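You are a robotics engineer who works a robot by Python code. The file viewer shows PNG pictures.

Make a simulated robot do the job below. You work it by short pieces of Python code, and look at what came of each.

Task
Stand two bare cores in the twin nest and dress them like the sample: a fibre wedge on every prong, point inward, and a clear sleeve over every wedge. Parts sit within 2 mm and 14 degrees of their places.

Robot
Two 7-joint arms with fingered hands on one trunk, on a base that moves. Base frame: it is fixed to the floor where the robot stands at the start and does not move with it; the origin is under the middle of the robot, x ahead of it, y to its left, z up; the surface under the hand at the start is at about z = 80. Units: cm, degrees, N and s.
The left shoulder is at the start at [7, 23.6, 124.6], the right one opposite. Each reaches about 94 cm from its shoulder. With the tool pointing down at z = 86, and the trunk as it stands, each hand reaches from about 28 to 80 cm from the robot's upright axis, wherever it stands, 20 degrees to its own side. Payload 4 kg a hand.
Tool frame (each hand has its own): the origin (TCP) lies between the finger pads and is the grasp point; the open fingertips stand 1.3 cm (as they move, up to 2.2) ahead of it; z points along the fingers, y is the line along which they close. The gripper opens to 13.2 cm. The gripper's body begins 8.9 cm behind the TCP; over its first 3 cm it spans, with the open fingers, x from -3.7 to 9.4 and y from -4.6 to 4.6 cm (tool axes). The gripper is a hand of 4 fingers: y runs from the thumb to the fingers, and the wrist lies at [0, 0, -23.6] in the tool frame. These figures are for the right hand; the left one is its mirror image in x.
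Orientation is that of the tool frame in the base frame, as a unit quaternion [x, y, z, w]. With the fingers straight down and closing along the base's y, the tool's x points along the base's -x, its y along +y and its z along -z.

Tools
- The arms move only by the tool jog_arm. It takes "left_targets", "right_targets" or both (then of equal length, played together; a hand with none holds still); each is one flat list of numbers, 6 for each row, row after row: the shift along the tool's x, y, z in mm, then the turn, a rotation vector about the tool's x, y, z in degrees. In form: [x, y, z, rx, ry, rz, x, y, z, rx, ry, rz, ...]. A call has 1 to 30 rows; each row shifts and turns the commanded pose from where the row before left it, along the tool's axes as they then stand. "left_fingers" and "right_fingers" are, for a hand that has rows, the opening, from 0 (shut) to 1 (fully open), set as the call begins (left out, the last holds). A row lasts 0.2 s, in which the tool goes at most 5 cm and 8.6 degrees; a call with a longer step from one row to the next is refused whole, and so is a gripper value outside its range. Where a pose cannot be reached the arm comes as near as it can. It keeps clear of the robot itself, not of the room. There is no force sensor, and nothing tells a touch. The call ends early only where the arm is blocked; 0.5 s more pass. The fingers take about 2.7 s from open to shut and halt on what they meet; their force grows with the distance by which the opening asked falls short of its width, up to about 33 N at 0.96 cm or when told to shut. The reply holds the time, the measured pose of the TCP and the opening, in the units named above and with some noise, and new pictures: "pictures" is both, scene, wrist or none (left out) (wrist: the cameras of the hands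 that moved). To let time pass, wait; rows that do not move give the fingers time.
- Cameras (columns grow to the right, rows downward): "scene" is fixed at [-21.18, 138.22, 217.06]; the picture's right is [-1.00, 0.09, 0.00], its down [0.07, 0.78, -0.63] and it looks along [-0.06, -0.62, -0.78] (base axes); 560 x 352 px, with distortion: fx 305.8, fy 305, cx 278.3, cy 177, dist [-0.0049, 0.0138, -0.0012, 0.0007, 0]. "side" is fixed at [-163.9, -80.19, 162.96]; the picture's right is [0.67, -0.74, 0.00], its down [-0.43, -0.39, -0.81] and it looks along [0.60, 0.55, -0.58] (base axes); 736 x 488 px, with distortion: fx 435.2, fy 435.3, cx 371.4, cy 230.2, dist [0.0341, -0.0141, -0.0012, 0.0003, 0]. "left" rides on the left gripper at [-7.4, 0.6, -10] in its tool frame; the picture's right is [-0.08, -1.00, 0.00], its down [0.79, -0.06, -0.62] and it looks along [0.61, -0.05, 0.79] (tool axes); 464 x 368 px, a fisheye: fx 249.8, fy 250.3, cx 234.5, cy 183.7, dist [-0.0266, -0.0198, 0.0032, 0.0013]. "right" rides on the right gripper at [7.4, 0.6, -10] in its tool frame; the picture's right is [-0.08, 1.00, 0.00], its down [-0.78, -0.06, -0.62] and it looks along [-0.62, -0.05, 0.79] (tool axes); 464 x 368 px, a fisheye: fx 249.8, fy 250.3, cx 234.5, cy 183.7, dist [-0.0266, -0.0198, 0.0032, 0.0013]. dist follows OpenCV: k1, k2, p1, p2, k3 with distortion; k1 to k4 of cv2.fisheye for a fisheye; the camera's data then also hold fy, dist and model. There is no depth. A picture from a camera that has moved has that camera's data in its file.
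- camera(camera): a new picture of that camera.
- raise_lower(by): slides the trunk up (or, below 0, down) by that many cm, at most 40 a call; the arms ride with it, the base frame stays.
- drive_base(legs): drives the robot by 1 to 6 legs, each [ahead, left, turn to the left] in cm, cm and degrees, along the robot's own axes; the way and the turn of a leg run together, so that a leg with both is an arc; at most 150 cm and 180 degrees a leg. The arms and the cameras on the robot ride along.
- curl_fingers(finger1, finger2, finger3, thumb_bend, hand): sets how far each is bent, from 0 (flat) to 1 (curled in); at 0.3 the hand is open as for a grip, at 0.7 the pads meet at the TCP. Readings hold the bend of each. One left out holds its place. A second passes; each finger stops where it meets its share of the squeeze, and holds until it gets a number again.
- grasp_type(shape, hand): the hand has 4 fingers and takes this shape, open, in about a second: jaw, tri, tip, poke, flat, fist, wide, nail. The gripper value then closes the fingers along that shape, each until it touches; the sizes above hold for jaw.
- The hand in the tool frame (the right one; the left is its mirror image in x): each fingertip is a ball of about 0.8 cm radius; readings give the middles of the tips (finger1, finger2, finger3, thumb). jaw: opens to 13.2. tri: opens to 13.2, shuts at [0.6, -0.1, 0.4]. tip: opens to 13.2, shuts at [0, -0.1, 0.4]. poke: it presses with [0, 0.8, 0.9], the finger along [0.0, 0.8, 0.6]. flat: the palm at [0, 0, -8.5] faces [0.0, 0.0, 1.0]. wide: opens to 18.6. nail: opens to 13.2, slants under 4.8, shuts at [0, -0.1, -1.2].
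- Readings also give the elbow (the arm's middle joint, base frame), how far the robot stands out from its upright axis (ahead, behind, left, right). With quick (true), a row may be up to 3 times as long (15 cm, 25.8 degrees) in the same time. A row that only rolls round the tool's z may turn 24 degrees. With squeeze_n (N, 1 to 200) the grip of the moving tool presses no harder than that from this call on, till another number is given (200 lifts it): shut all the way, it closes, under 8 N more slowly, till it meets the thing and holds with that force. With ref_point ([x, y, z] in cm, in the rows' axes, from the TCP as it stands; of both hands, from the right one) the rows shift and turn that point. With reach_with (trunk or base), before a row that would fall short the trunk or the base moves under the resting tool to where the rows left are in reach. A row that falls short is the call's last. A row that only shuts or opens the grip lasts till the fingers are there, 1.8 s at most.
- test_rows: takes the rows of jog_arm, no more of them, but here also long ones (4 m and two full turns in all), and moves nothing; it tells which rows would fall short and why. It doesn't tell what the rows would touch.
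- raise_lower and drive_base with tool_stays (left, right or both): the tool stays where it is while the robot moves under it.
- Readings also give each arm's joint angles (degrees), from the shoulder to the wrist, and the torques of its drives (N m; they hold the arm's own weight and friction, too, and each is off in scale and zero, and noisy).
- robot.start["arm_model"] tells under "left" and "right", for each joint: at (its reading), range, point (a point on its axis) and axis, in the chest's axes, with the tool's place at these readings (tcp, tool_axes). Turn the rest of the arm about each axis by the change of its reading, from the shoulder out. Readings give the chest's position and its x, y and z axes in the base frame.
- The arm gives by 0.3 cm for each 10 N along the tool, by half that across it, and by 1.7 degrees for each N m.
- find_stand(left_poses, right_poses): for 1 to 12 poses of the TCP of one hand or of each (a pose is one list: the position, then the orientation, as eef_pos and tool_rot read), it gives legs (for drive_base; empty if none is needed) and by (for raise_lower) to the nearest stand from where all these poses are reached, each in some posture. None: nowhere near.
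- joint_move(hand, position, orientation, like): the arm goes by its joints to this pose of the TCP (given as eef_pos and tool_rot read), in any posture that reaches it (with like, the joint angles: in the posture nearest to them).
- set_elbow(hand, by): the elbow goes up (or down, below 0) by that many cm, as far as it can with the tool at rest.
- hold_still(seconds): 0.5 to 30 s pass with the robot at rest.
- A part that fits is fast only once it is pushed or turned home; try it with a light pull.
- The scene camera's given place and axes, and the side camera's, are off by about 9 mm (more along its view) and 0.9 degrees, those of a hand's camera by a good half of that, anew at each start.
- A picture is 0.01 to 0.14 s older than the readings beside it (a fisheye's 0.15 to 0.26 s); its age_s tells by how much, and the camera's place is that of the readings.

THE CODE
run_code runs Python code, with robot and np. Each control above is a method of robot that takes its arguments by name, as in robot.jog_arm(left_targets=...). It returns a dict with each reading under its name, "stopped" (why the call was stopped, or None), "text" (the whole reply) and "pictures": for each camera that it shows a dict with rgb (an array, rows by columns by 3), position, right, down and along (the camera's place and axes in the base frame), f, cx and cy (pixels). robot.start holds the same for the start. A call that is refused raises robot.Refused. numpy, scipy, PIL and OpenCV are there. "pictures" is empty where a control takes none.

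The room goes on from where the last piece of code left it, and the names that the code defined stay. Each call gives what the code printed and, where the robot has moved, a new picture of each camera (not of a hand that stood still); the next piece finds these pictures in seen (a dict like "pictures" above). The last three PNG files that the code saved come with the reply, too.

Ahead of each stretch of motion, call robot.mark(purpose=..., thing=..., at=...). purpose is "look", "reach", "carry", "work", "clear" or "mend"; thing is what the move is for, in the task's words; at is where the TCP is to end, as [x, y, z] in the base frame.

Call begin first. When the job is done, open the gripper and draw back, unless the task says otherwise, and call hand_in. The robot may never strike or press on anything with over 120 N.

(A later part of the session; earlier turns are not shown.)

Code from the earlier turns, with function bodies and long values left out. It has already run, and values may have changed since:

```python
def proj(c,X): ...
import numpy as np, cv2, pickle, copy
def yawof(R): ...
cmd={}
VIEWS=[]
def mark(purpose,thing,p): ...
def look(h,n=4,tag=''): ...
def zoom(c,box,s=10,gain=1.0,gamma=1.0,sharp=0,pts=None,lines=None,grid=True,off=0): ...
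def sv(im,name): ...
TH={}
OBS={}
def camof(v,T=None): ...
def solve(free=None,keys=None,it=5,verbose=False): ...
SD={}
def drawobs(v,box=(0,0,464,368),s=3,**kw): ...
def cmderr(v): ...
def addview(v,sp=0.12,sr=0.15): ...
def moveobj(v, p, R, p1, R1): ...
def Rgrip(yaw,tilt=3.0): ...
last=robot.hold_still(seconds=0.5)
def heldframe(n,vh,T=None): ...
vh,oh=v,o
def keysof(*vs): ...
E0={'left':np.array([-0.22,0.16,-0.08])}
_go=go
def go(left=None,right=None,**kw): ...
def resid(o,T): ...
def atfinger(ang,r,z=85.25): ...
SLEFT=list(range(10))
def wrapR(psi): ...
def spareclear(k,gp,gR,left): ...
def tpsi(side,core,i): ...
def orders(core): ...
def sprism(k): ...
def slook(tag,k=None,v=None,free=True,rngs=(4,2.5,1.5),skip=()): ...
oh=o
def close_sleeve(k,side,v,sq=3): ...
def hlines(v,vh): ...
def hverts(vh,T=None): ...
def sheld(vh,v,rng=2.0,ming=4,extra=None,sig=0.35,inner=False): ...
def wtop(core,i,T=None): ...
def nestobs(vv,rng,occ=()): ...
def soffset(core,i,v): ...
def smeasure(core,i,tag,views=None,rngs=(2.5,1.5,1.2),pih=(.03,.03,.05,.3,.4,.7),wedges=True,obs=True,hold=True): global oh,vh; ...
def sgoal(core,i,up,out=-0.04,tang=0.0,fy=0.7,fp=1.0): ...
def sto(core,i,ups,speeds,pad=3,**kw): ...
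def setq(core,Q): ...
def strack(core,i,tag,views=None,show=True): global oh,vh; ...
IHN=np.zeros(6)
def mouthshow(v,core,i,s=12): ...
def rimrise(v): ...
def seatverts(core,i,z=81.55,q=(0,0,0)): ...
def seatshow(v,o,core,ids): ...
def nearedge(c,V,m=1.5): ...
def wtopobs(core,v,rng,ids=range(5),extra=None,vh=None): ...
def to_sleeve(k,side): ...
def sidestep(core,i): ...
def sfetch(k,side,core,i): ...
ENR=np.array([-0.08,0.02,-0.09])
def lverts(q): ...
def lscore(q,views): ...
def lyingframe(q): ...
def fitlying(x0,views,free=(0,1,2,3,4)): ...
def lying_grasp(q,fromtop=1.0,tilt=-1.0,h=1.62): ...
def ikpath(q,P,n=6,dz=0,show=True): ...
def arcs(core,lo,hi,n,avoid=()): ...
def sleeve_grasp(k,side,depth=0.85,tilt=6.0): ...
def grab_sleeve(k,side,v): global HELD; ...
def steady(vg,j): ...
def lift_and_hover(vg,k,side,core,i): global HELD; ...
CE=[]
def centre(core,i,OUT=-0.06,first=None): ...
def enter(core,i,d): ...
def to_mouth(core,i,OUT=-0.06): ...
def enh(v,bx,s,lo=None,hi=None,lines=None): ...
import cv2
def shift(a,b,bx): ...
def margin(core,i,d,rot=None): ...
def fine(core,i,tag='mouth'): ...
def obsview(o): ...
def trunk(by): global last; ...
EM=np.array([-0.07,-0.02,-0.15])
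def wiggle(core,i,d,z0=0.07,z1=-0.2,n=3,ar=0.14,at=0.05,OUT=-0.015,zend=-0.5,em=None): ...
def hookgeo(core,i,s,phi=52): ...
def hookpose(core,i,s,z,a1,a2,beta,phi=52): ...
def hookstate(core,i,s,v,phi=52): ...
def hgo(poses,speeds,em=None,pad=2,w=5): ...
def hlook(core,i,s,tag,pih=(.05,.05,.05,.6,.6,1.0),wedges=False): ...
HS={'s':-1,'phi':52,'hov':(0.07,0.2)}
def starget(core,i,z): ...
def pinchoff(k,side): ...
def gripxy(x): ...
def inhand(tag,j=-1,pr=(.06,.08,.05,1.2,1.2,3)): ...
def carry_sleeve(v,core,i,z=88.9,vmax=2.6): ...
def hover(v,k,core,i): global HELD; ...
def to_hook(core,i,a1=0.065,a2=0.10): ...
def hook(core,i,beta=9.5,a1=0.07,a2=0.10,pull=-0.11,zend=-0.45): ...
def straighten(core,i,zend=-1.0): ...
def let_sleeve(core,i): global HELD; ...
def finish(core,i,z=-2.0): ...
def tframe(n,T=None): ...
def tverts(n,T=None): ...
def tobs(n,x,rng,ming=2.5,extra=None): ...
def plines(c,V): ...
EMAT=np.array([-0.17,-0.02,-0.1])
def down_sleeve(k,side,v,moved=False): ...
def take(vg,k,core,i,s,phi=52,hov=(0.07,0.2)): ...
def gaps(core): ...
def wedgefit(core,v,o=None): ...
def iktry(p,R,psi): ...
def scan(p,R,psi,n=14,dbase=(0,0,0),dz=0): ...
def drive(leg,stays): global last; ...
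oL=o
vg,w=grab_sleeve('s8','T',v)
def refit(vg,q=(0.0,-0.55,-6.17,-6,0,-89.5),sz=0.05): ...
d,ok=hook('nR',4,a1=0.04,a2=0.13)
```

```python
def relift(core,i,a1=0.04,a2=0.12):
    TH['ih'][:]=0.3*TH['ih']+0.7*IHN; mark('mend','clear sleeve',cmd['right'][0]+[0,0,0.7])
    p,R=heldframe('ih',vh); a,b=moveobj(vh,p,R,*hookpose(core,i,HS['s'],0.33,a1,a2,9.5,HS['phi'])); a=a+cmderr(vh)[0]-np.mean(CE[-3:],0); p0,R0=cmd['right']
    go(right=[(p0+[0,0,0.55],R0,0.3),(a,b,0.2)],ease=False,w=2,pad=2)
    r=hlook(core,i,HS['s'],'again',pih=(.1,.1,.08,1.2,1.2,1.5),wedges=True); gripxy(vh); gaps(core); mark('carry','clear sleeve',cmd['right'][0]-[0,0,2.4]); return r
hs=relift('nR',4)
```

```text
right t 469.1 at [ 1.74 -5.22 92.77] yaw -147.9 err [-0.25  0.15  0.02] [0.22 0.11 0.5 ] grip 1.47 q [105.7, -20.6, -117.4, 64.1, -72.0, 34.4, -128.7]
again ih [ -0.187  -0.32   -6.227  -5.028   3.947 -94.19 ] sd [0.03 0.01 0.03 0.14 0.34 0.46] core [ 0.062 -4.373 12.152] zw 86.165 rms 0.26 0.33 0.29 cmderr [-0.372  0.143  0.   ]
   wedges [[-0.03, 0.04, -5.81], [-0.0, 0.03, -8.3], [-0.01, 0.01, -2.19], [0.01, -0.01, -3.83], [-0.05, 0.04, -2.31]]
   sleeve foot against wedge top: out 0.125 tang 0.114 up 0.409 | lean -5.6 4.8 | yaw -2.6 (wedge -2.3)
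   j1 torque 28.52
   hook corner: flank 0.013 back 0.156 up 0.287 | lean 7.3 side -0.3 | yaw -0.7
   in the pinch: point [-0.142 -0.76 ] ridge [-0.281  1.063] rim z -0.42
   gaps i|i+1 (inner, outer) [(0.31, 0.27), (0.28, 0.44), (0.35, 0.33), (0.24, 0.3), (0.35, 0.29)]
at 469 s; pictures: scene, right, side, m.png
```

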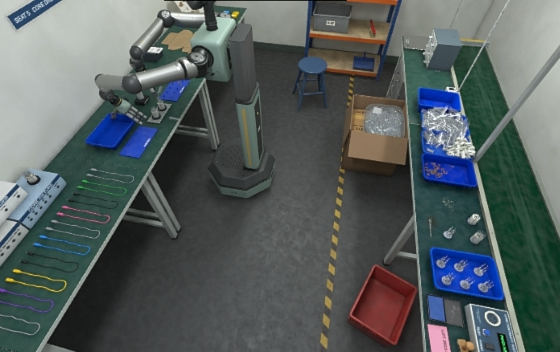

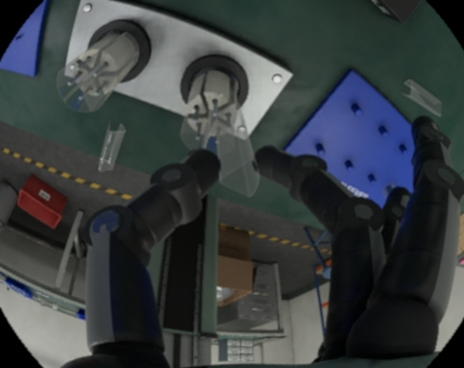

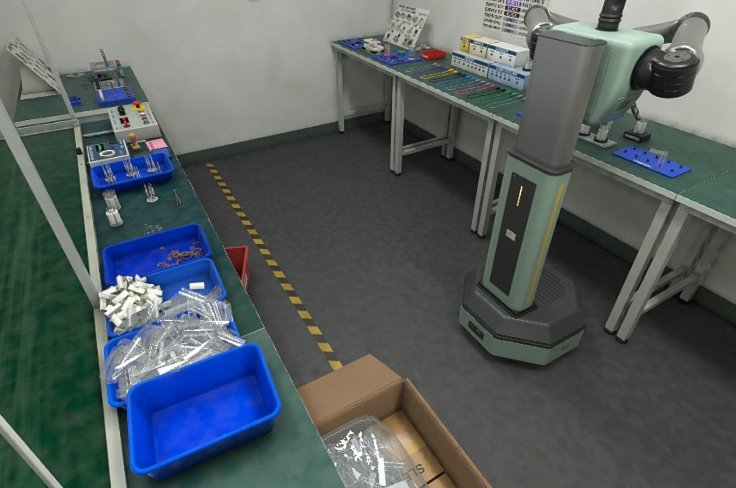

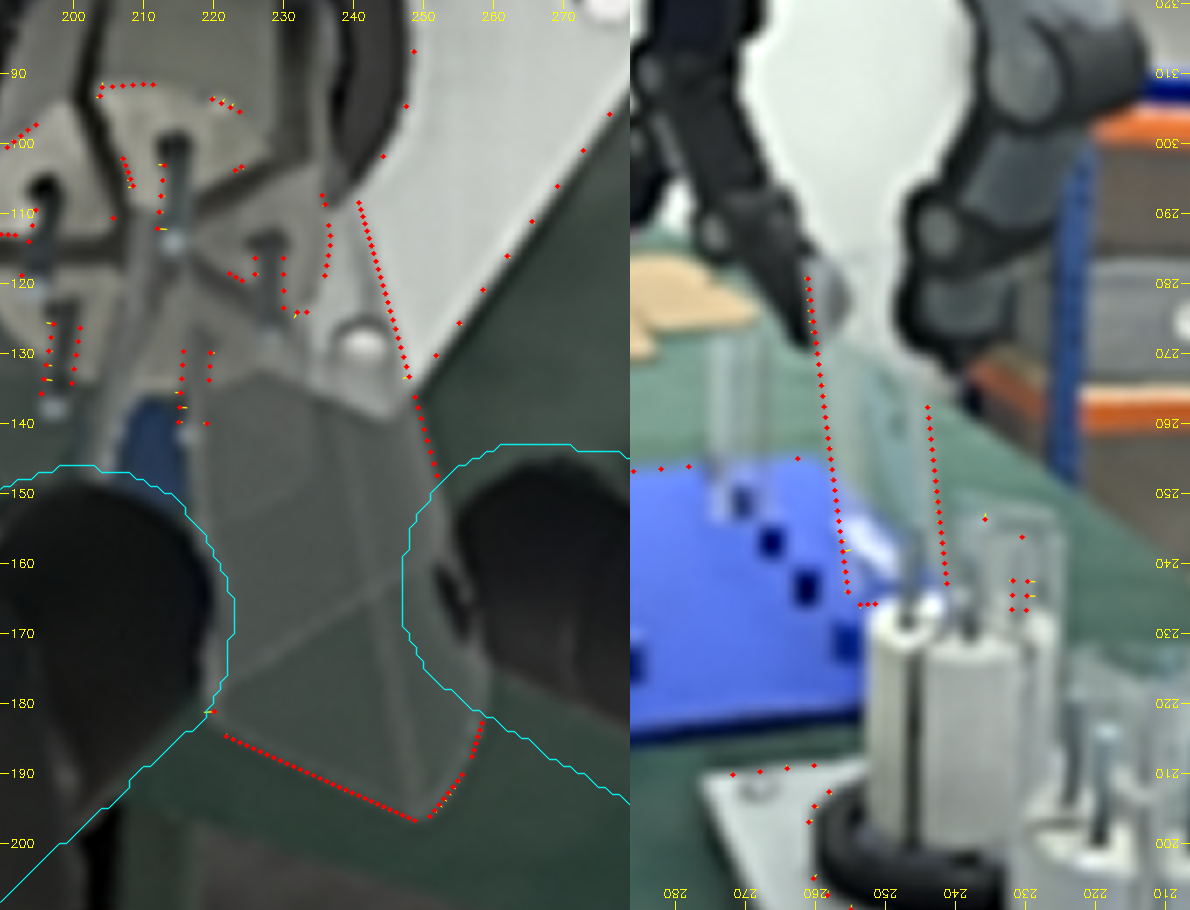

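```python
VL=list(VIEWS.values()) if isinstance(VIEWS,dict) else VIEWS
vB=[x for x in VL if x.get('tag')=='lean nR4'][-1]; oB=[x for x in VL if x.get('tag')=='obs lean nR4'][-1]
v1=look('right',24,tag='avg'); o1=look('left',32,tag='avg o'); addview(v1); obsview(o1); TH['v%d'%v1['id']][:]=TH['v%d'%vh['id']]; TH['v%d'%o1['id']][:]=TH['v%d'%oh['id']]
V=hverts(vh)
sv(np.hstack([enh(vB,(205,92,270,202),8,40,130),enh(v1,(205,92,270,202),8,40,130),enh(v1,(205,92,270,202),8,40,130,lines=plines(camof(v1),V))]),'a.png')
def hp(x,bx,s,lines=None):
    g=x['rgb'].astype(np.float32); y=dict(x); y['rgb']=np.clip(128+5*(g-cv2.GaussianBlur(g,(0,0),2.5)).mean(2,keepdims=True).repeat(3,2),0,255); return zoom(y,bx,s,sharp=0,gain=1.0,grid=False,lines=lines)[::-1,::-1]
bx=(228,225,272,295); sv(np.hstack([hp(oB,bx,12),hp(o1,bx,12),hp(o1,bx,12,plines(camof(o1),V))]),'b.png')
```

```text
at 469 s; pictures: a.png, b.png
```

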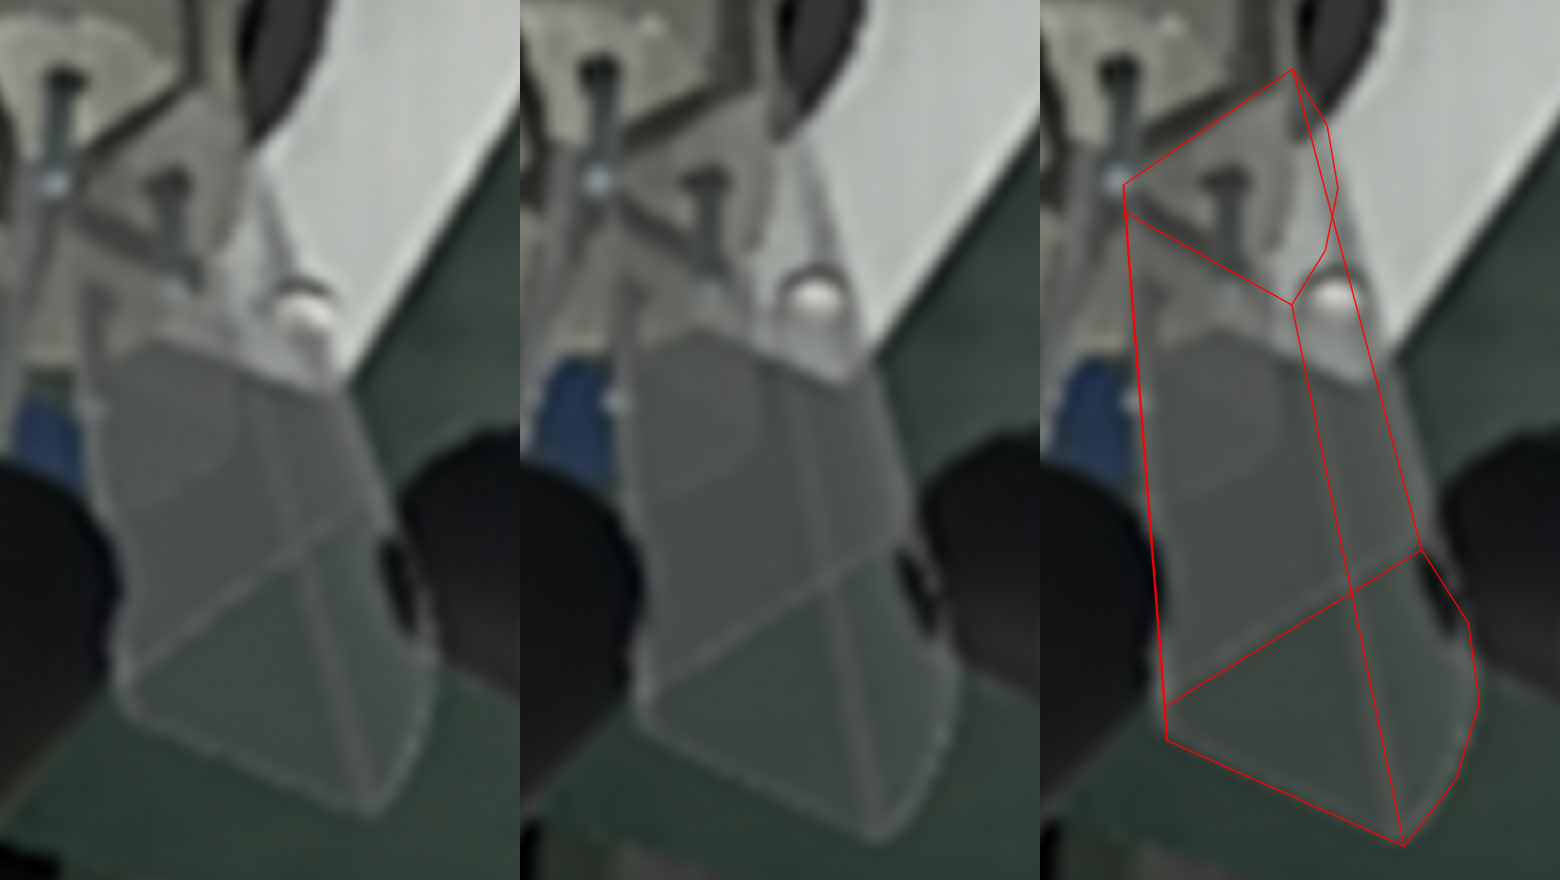

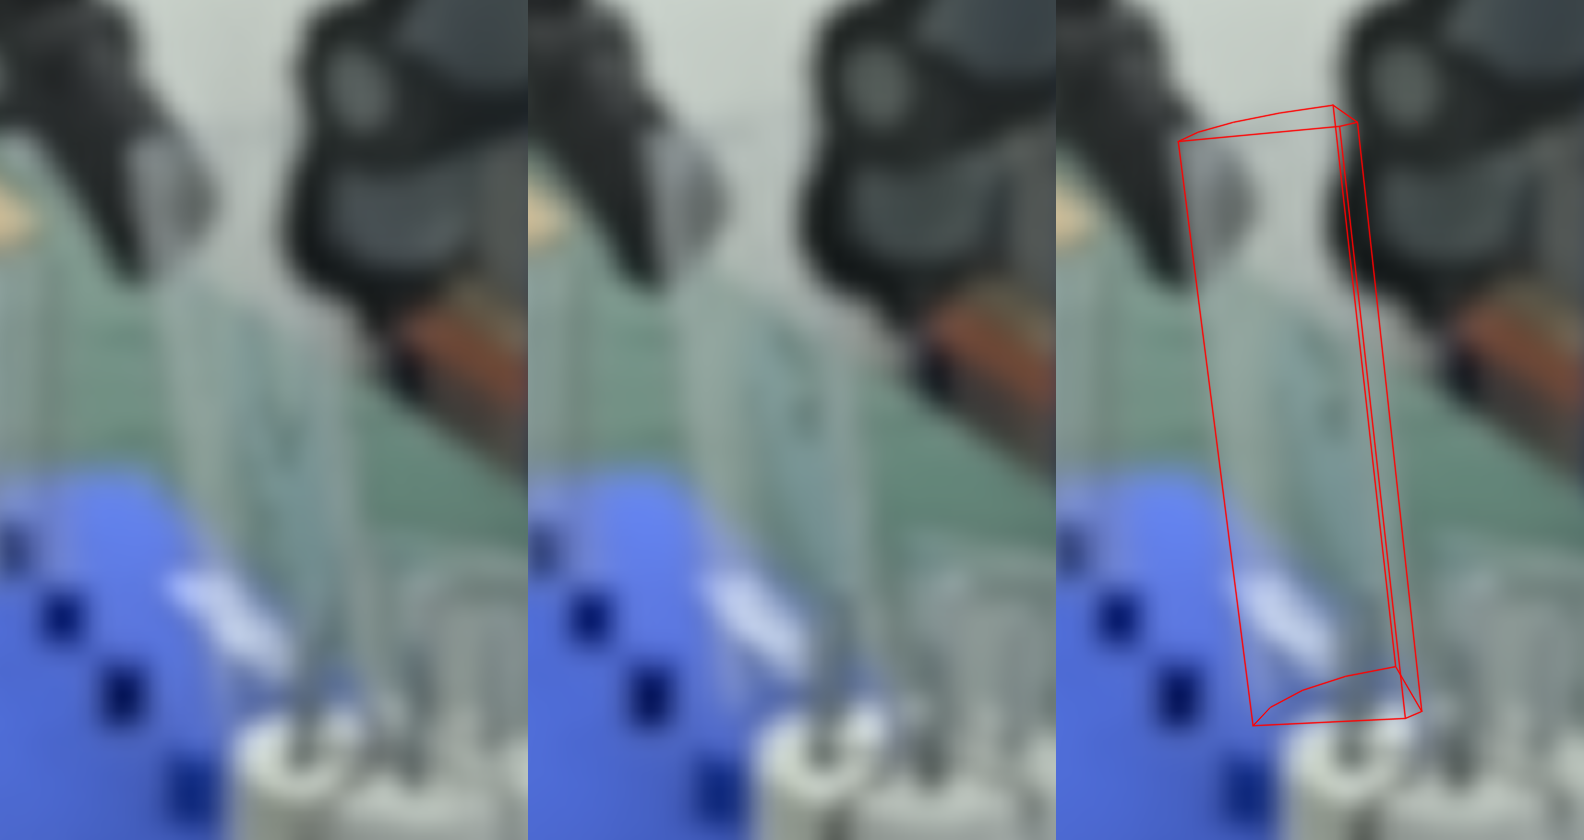

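```python
def enh(v,bx,s,lo=None,hi=None,lines=None):
    g=v.get('rgbf',v['rgb']).astype(np.float32); im=g[max(bx[1],0):bx[3],max(bx[0],0):bx[2]]
    lo=np.percentile(im,2) if lo is None else lo; hi=np.percentile(im,99) if hi is None else hi
    vv=dict(v); vv['rgb']=vv['rgbf']=np.clip((g-lo)*255/(hi-lo),0,255)
    return zoom(vv,bx,s,sharp=1,gain=1.0,grid=False,lines=lines)
kk=TH['ih'].copy(); TH['ih'][:]=[-0.003,-0.595,-6.16,-7.5,0.15,-90.85]; VB=hverts(vB); TH['ih'][:]=kk; V=hverts(vh)
for x,W_ in((oB,VB),(o1,V)):
    U=proj(camof(x),W_[7:]); xs=int(round(U[:,0].mean()))-1; prof=x['rgbf'][278:294,xs-1:xs+2].mean((1,2)); print('col',xs,'model rim y',U[:,1].round(1)); print(prof.round(1))
bx=(236,270,266,296); sv(np.hstack([enh(oB,bx,16,170,215,plines(camof(oB),VB))[::-1,::-1],enh(o1,bx,16,170,215)[::-1,::-1],enh(o1,bx,16,170,215,plines(camof(o1),V))[::-1,::-1]]),'b.png')
sv(np.hstack([enh(vB,(205,92,255,142),12,40,150,plines(camof(vB),VB)[:1]),enh(v1,(205,92,255,142),12,40,150)]),'a.png')
```

```text
col 252 model rim y [284.3 284.7 286.1 285.3 284.4 283.4 282.6]
[169.3 172.  175.8 179.  180.4 180.  182.9 187.4 190.  191.2 192.  192.8 193.7 194.2 194.9 195.9]
col 252 model rim y [284.  284.3 285.7 285.1 284.3 283.5 282.7]
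[182.1 182.9 184.3 185.8 185.9 185.1 185.7 188.2 191.9 194.7 196.2 196.9 197.5 198.1 198.7 199.8]
at 469 s; pictures: b.png, a.png
```

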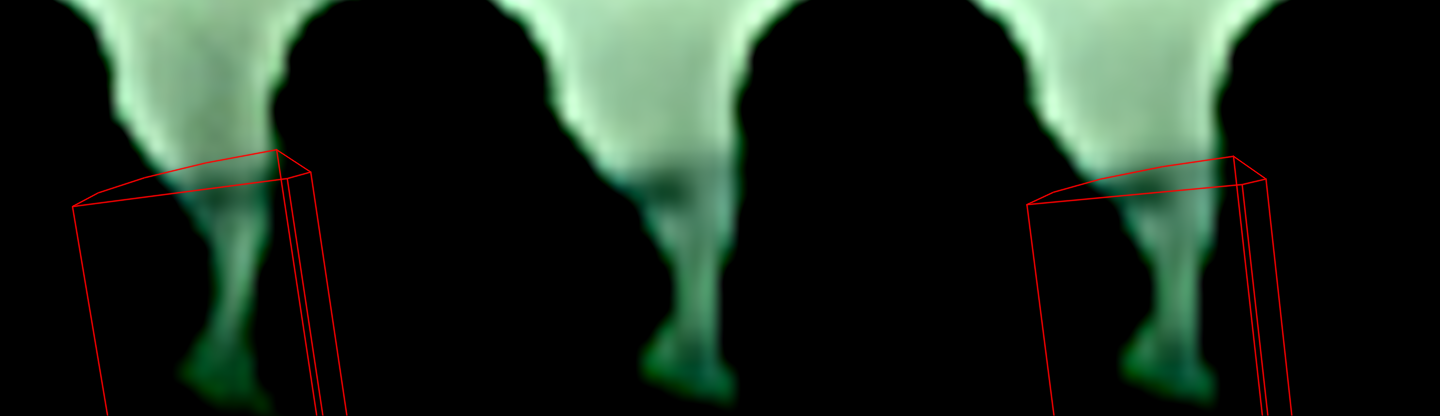

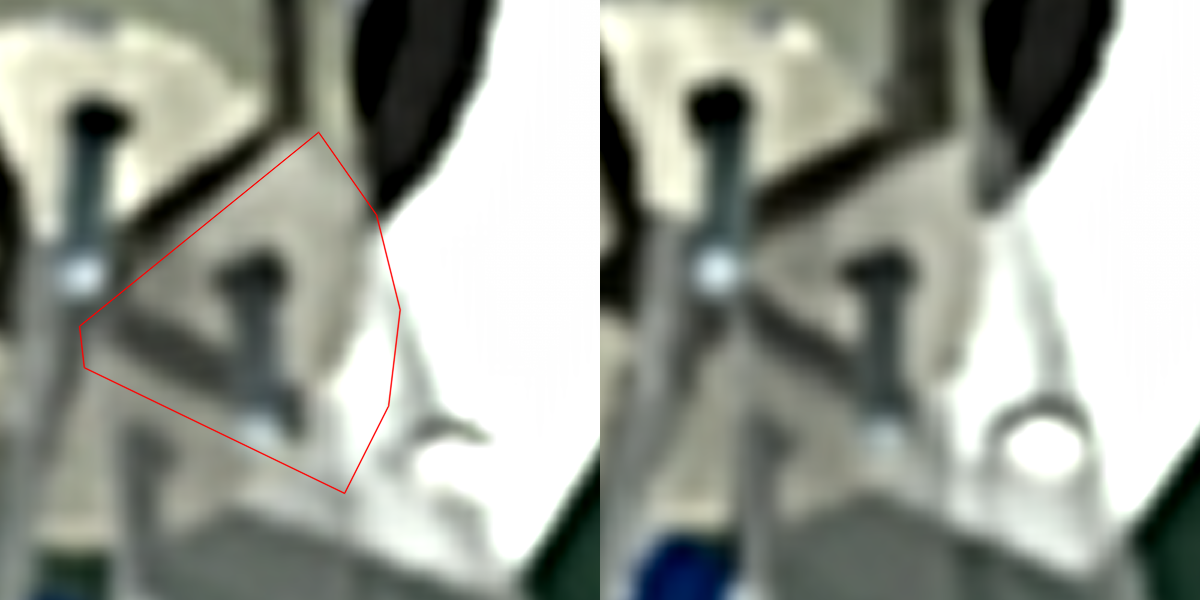

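```python
import inspect
EM[:]=[-0.35,0.14,-0.01]; CE[:]=CE[-3:]
TH['ih'][2]=-6.12
r=hlook('nR',4,1,'again2',pih=(.06,.06,.06,.8,.8,1.2),wedges=True); gripxy(vh); gaps('nR'); print(last['right_joint angles'] if 'right_joint angles' in last else [k for k in last])
```

```text
again2 ih [ -0.203  -0.323  -6.219  -5.052   4.038 -94.298] sd [0.03 0.01 0.03 0.14 0.31 0.45] core [ 0.07  -4.382 12.052] zw 86.171 rms 0.26 0.33 0.26 cmderr [-0.374  0.126 -0.008]
   wedges [[-0.04, 0.04, -5.87], [-0.01, 0.03, -10.13], [-0.01, 0.01, -2.19], [0.01, -0.01, -3.83], [-0.05, 0.04, -2.5]]
   sleeve foot against wedge top: out 0.123 tang 0.119 up 0.399 | lean -5.4 4.8 | yaw -2.6 (wedge -2.5)
   j1 torque 28.52
   hook corner: flank 0.021 back 0.154 up 0.278 | lean 7.2 side -0.4 | yaw -0.6
   in the pinch: point [-0.133 -0.76 ] ridge [-0.275  1.062] rim z -0.43
   gaps i|i+1 (inner, outer) [(0.34, 0.26), (0.26, 0.47), (0.35, 0.33), (0.24, 0.29), (0.35, 0.28)]
[105.7, -20.6, -117.4, 64.1, -72.0, 34.4, -128.7]
at 469 s; pictures: m.png
```

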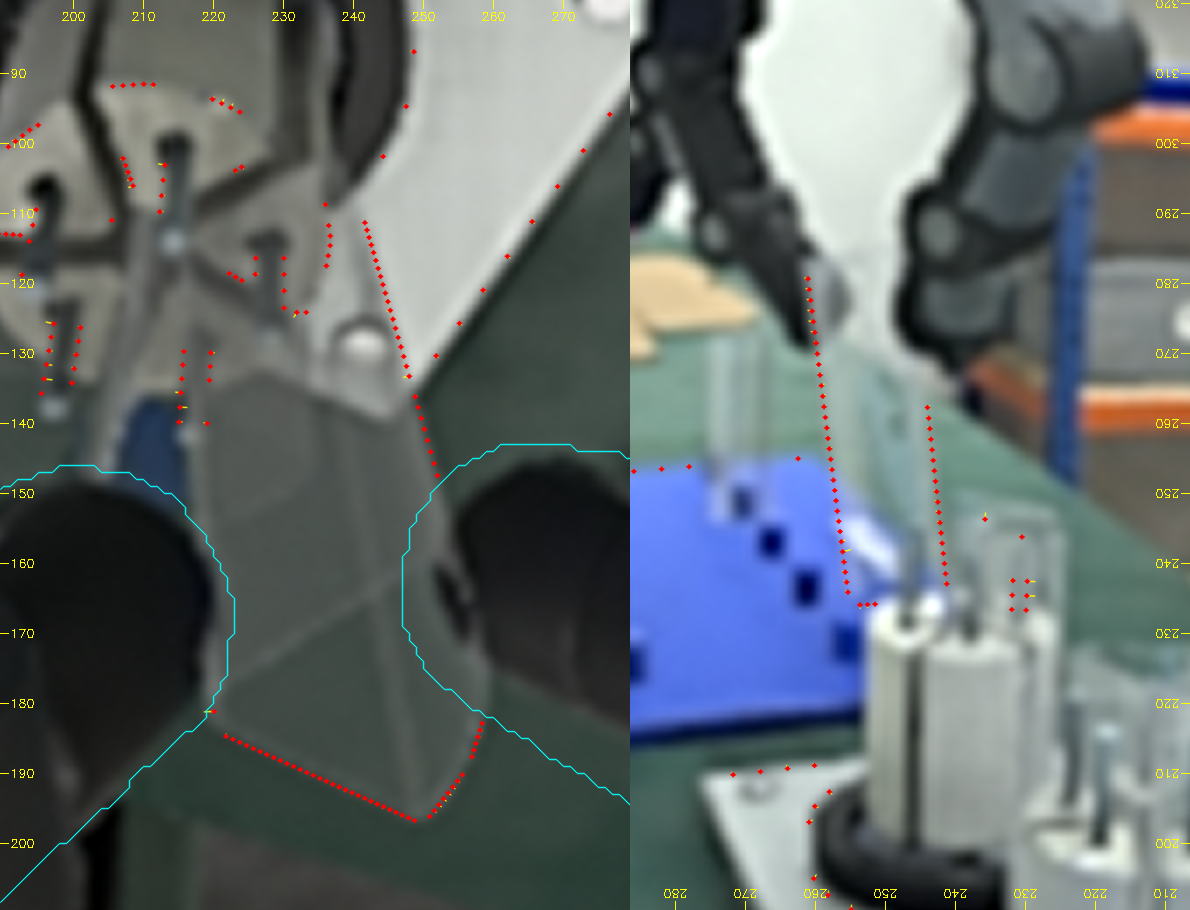

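```python
TH['ih'][2]=-6.16
mark('carry','clear sleeve',cmd['right'][0]-[0,0,2.4])
d,ok=hook('nR',4,a1=0.045,a2=0.12); print(ok,last['right_joint angles'])
```

```text
right t 471.5 at [ 1.73 -5.29 91.91] yaw -147.5 err [-0.22  0.06 -0.06] [ 0.25 -0.16  0.25] grip 1.47 q [104.6, -21.8, -119.3, 61.1, -71.9, 37.1, -131.2]
hooked core moved [-0.012 -0.003  0.278] cmderr [-0.332  0.065 -0.013]
   sleeve foot against wedge top: out 0.075 tang -0.069 up -0.298 | lean -7.2 5.8 | yaw -2.5 (wedge -2.5)
   moved in the fingers: top [ 0.03  0.   -0.  ] foot [-0.01  0.06  0.01] ih change [-0.03 -0.06  0.01 -0.62 -0.02 -0.88]
   rim [ 0.   -0.04 -0.02 -0.45 -0.   -0.41] torque change [-0.05 -0.2  -0.41  0.02  0.04  0.04  0.  ]
   hook corner: flank -0.109 back 0.043 up -0.452 | lean 9.2 side 0.0 | yaw -0.3
True [104.6, -21.8, -119.3, 61.1, -71.9, 37.1, -131.2]
at 472 s; pictures: scene, right, side, m.png
```

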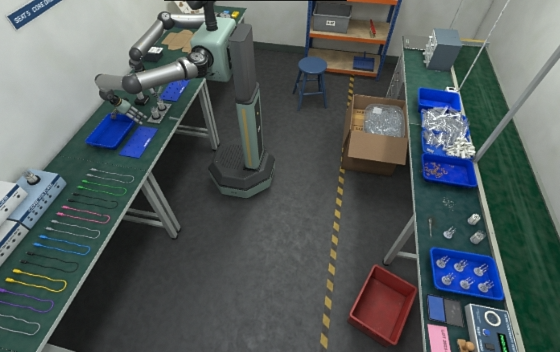

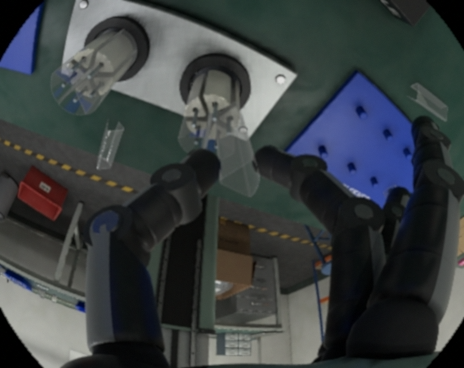

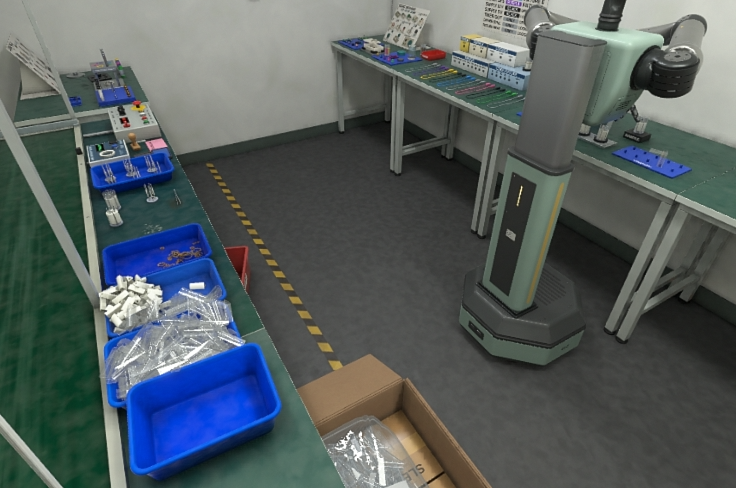

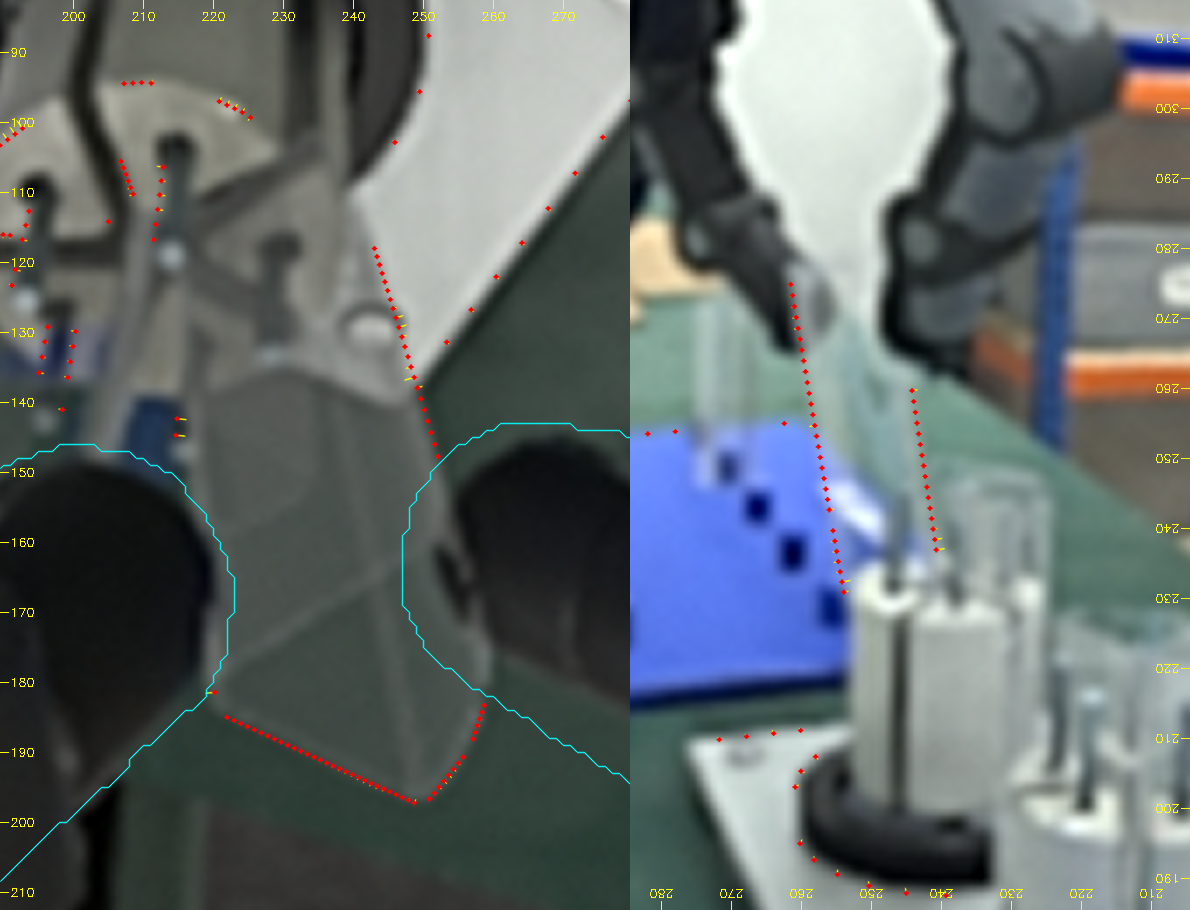

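```python
d,rr=straighten('nR',4)
```

```text
right t 477.5 at [ 0.78 -5.1  91.25] yaw -146.6 err [-0.22  0.06 -0.09] [-0.05  0.11  0.46] grip 1.47 q [105.9, -20.7, -116.4, 71.7, -70.8, 24.7, -122.0]
straight core moved [-0.023 -0.005 -0.587] cmderr [-0.396  0.018 -0.123]
   sleeve foot against wedge top: out 0.069 tang -0.097 up -1.112 | lean -0.3 0.1 | yaw -1.2 (wedge -2.5)
   moved in the fingers: top [ 0.01  0.01 -0.02] foot [ 0.06  0.03 -0.02] ih change [-0.06  0.01 -0.01  0.12  0.43  0.24]
   rim [ 0.   -0.01 -0.03 -0.03 -0.    0.14] torques [26.65, 3.2, 6.15, -3.49, -0.38, 0.09, 0.05] before [28.47, 3.53, 5.64, -3.51, -0.3, 0.08, 0.09]
at 478 s; pictures: scene, right, side, m.png
```

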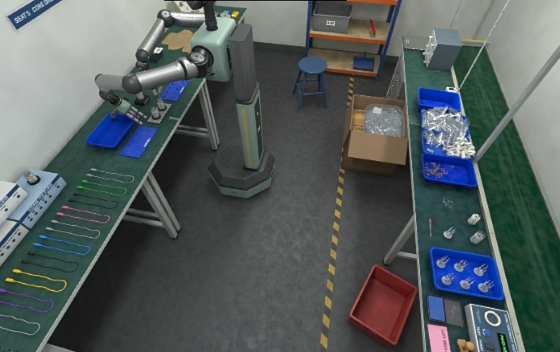

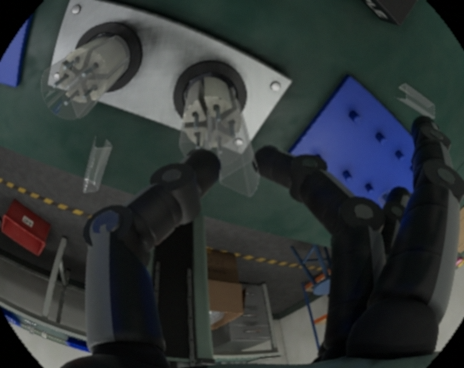

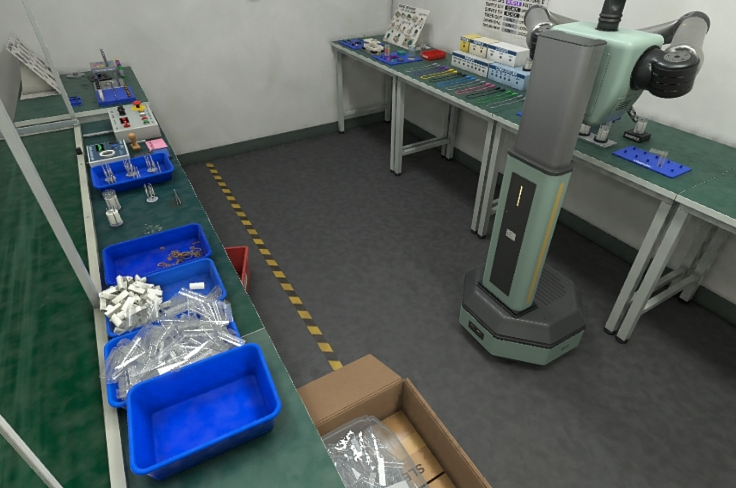

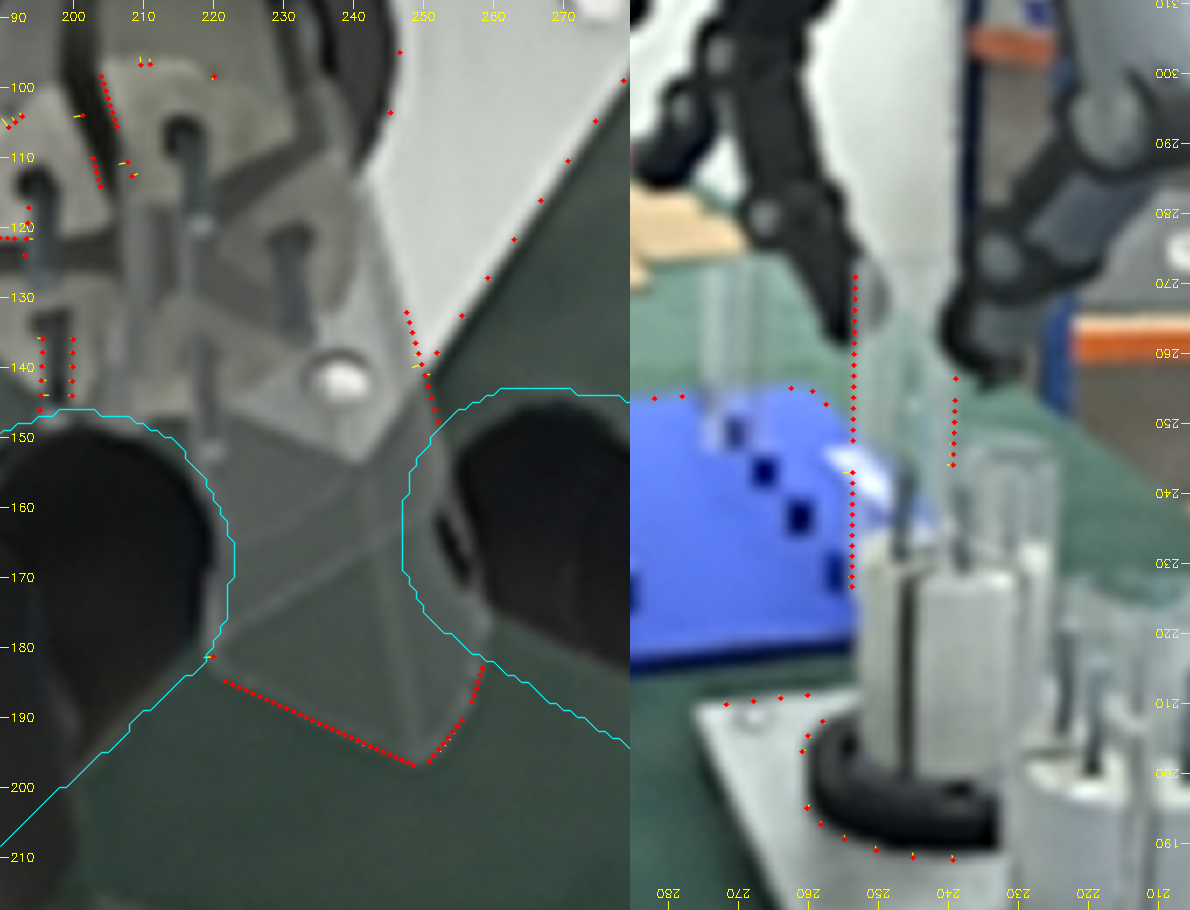

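```python
v,o=finish('nR',4,z=-2.0); wedgefit('nR',v)
```

```text
right t 478.6 at [ 0.78 -5.23 90.3 ] yaw -147.1 err [-0.21 -0.07 -0.05] [-0.3   0.23  0.5 ] grip 1.47 q [104.9, -20.8, -117.0, 71.6, -70.2, 23.6, -121.3]
deep core moved [-0.034 -0.014 -0.014] cmderr [-0.323  0.043 -0.042]
   sleeve foot against wedge top: out 0.102 tang 0.026 up -2.020 | lean -0.0 -0.2 | yaw -1.9 (wedge -2.5)
   moved in the fingers: top [0.06 0.04 0.03] foot [-0.04  0.04  0.03] ih change [ 0.02 -0.05  0.04 -0.45 -0.79  0.25]
[ 0.   -0.02 -0.03 -0.21 -0.    0.22] [27.52, 3.73, 6.38, -2.98, -0.3, -0.06, 0.09]
right t 480.7 at [ 0.79 -5.23 90.3 ] yaw -147.1 err [-0.2  -0.08 -0.05] [-0.3   0.23  0.5 ] grip 2.27 q [105.0, -20.8, -117.0, 71.6, -70.2, 23.6, -121.3]
right t 481.8 at [ 0.97 -5.18 92.42] yaw -147.1 err [-0.02 -0.02 -0.13] [-0.2   0.28  0.5 ] grip 2.27 q [107.3, -20.5, -115.5, 72.0, -71.5, 25.3, -121.6]
nR [ 0.079 -4.377 11.839] [[-0.06, 0.01, -5.05], [-0.04, 0.06, -2.11], [-0.01, 0.01, -2.19], [0.01, -0.01, -3.83], [-0.05, 0.04, -2.5]]
   gaps i|i+1 (inner, outer) [(0.31, 0.4), (0.32, 0.33), (0.35, 0.33), (0.24, 0.29), (0.31, 0.26)]
at 482 s; pictures: scene, right, side, c.png, d.png, a.png
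```

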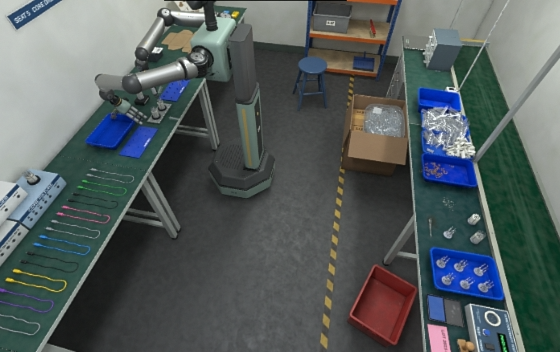

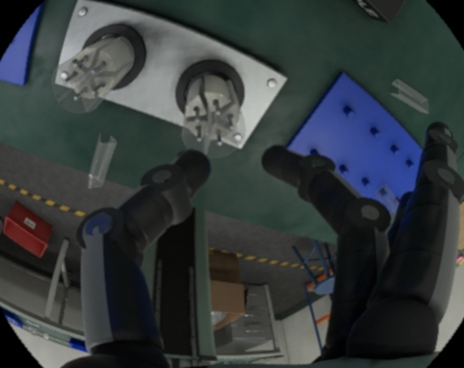

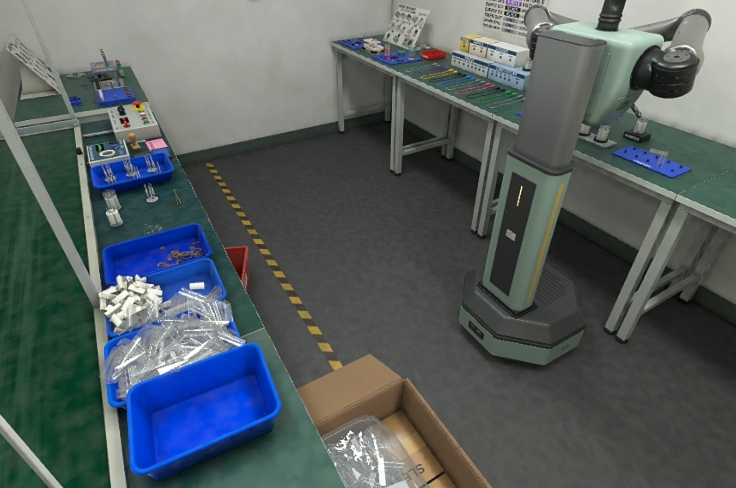

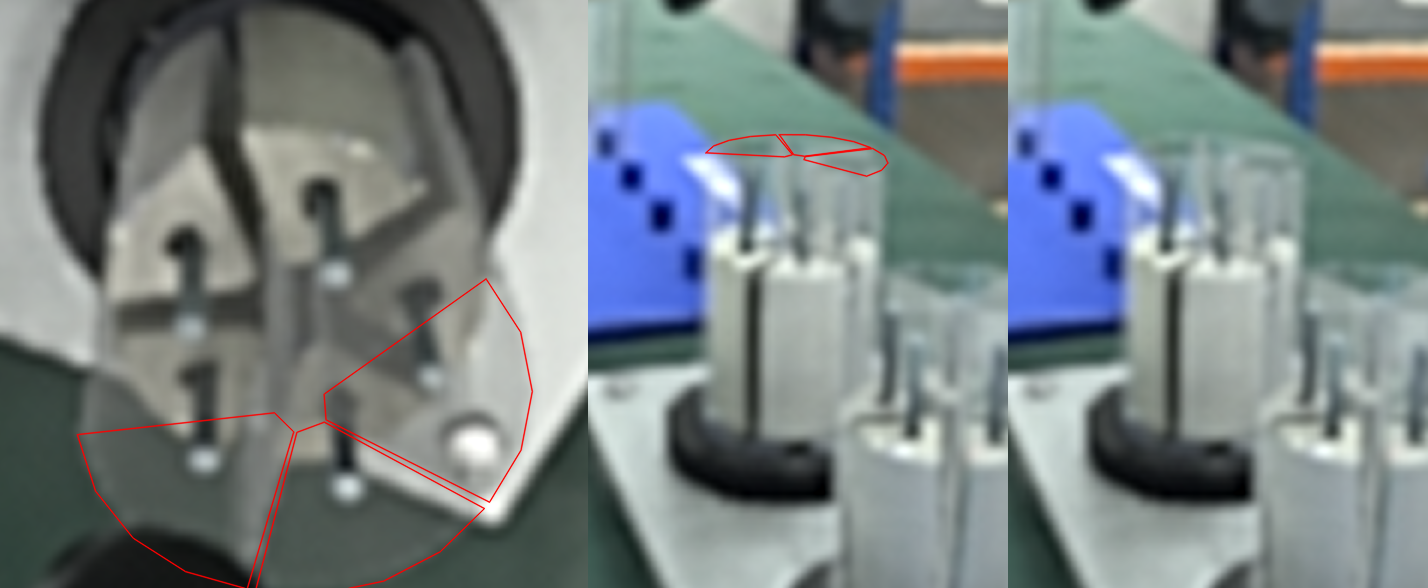

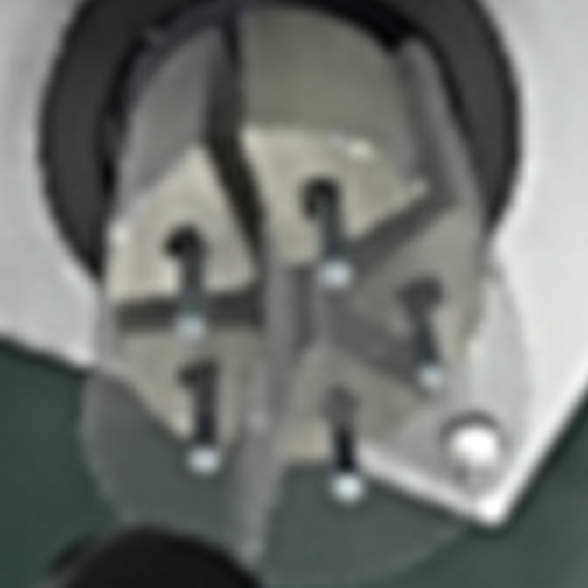

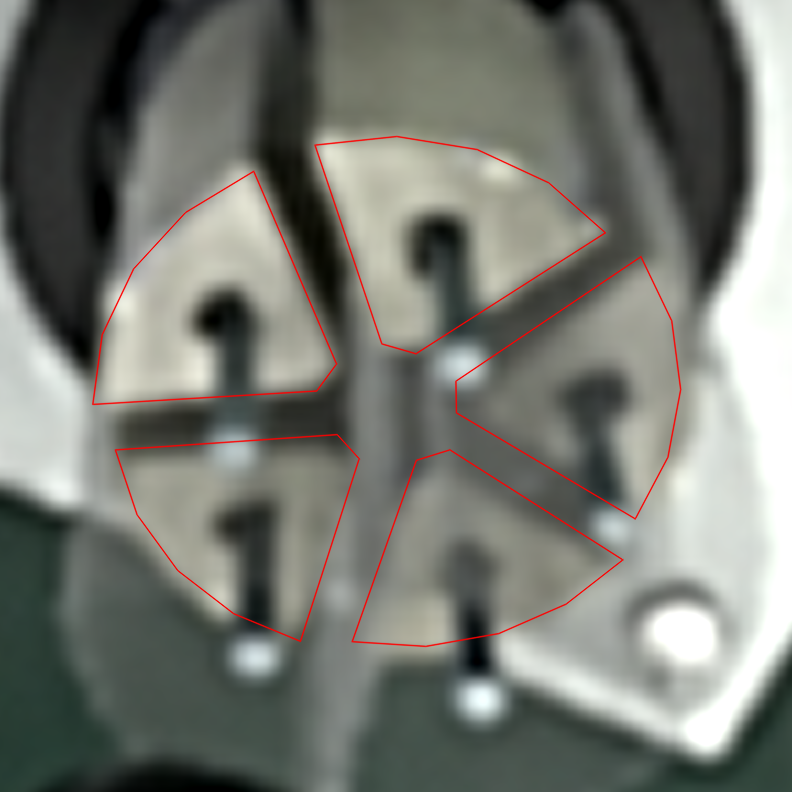

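```python
gp,gR,psi=sleeve_grasp('s3','T'); p0,R0=cmd['right']; print(gp,psi,wrapR(yawof(R0)),E0['right'],EMAT,ENR)
hv=gp-E0['right']+[0,0,3.6]
y0=wrapR(yawof(R0))
P=[(p0,R0)]+[(p0*(1-t)+hv*t+[0,0,1.5*np.sin(np.pi*t)],Rgrip(y0+(psi-y0)*t,6)) for t in(0.15,0.35,0.55,0.75,0.9,1.0)]
q=ikpath(last['right_joint angles'],P)
for f in(0,0.5,1): print(f,scan(hv,gR,psi,dbase=(-10*f,18*f,0)))
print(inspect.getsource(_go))
```

```text
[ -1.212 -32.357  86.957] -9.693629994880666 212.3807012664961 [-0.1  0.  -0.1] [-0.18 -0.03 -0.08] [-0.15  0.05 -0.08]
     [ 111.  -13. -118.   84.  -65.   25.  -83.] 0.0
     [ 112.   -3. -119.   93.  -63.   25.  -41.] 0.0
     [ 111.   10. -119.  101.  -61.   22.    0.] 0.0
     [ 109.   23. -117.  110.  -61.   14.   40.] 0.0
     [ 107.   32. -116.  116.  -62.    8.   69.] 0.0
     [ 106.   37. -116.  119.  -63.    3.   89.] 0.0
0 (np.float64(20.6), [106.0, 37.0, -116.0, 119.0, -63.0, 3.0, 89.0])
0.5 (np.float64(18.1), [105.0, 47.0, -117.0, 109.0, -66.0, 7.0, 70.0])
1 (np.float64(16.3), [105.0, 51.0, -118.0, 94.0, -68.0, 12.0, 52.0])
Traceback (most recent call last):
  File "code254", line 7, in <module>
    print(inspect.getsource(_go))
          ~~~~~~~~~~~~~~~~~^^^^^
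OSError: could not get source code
at 482 s; pictures: none, as the robot has not moved
```

```python
print('spare',spareclear('s3',gp,gR,SLEFT))
mark('reach','clear sleeve',gp)
go(right=[(a,b,3.0) for a,b in P[1:-1]]+[(hv,gR,2.0)],rf=0.23,pad=2)
drive([-10,18,0],'both')
```

```text
spare (np.float64(14.88), 'nR')
right t 489.1 at [ -0.95 -32.23  90.56] yaw -9.2 err [ 0.17  0.13 -0.1 ] [0.11 0.13 0.48] grip 2.8 q [98.7, 38.7, -106.4, 118.1, -71.0, 1.2, 87.4]
base [ -6.63 -33.69 -17.8 ] -> [-11.08 -13.67 -18.  ] t 494.3 None
left cmd [ 7.   15.3  90.45] reading-cmd [-0.11 -0.58 -0.17] was [-0.16  0.14 -0.17] [ 0.1   0.18 -0.27] [95.3, 25.3, -112.6, 61.3, -67.8, 34.9, -73.0]
right cmd [ -1.11 -32.36  90.66] reading-cmd [-0.1  -0.76 -0.15] was [ 0.17  0.13 -0.1 ] [0.22 0.26 0.23] [101.4, 51.5, -112.5, 93.6, -71.2, 10.1, 51.0]
at 494 s; pictures: scene, right, left, side
```

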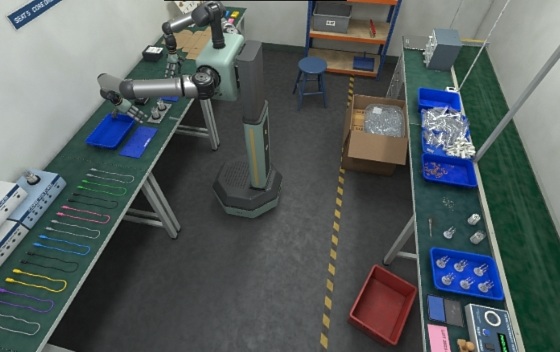

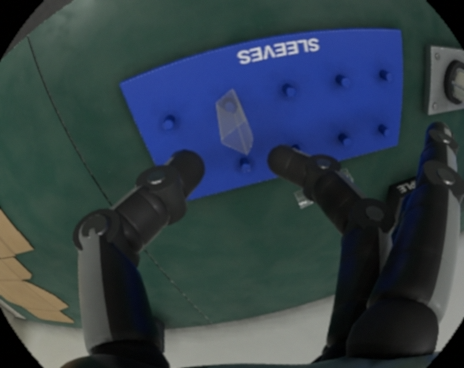

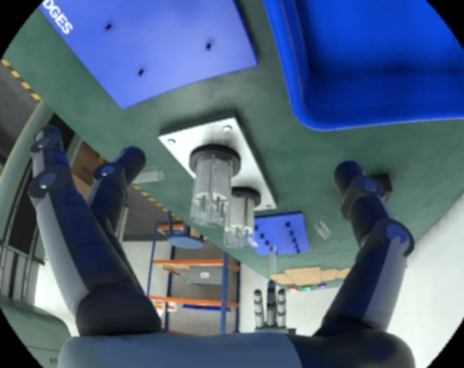

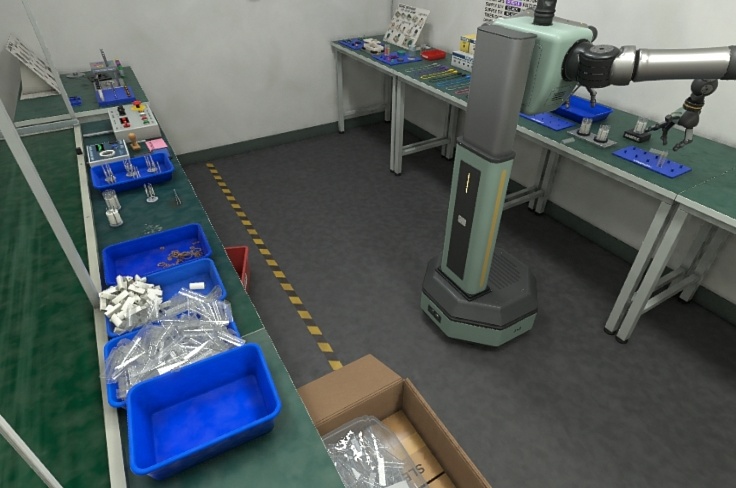

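```python
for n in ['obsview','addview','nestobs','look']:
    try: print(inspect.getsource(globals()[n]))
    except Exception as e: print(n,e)
for h in('left','right'): cmd[h]=(cmd[h][0]+[0.0,-0.75,0],cmd[h][1])
o=look('left',10,tag='obs ref'); addview(o,0.5,0.4)
for rng in(8,5,3,1.5): nestobs(o,rng); solve(['v%d'%o['id']],keysof(o))
rr=np.concatenate([resid(OBS[kk],TH) for kk in keysof(o)]); print(TH['v%d'%o['id']],SD['v%d'%o['id']],len(rr),np.sqrt(np.minimum(rr**2,2).mean()),TH['v%d'%oL['id']])
sv(drawobs(o,(150,100,330,280),5,sharp=1,gain=1.0)[::-1,::-1],'a.png')
```

```text
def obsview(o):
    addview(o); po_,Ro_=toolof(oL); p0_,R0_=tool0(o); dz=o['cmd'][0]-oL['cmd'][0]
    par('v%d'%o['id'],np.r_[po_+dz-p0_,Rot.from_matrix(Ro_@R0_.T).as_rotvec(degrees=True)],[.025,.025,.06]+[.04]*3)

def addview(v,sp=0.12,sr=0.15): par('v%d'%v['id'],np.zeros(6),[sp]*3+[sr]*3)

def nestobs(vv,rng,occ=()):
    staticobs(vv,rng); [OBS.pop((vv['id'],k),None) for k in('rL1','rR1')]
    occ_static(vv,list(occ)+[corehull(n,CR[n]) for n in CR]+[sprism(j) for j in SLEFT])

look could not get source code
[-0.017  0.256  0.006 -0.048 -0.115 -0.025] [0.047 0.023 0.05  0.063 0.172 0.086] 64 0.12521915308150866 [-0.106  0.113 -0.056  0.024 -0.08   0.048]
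at 494 s; pictures: a.png
```

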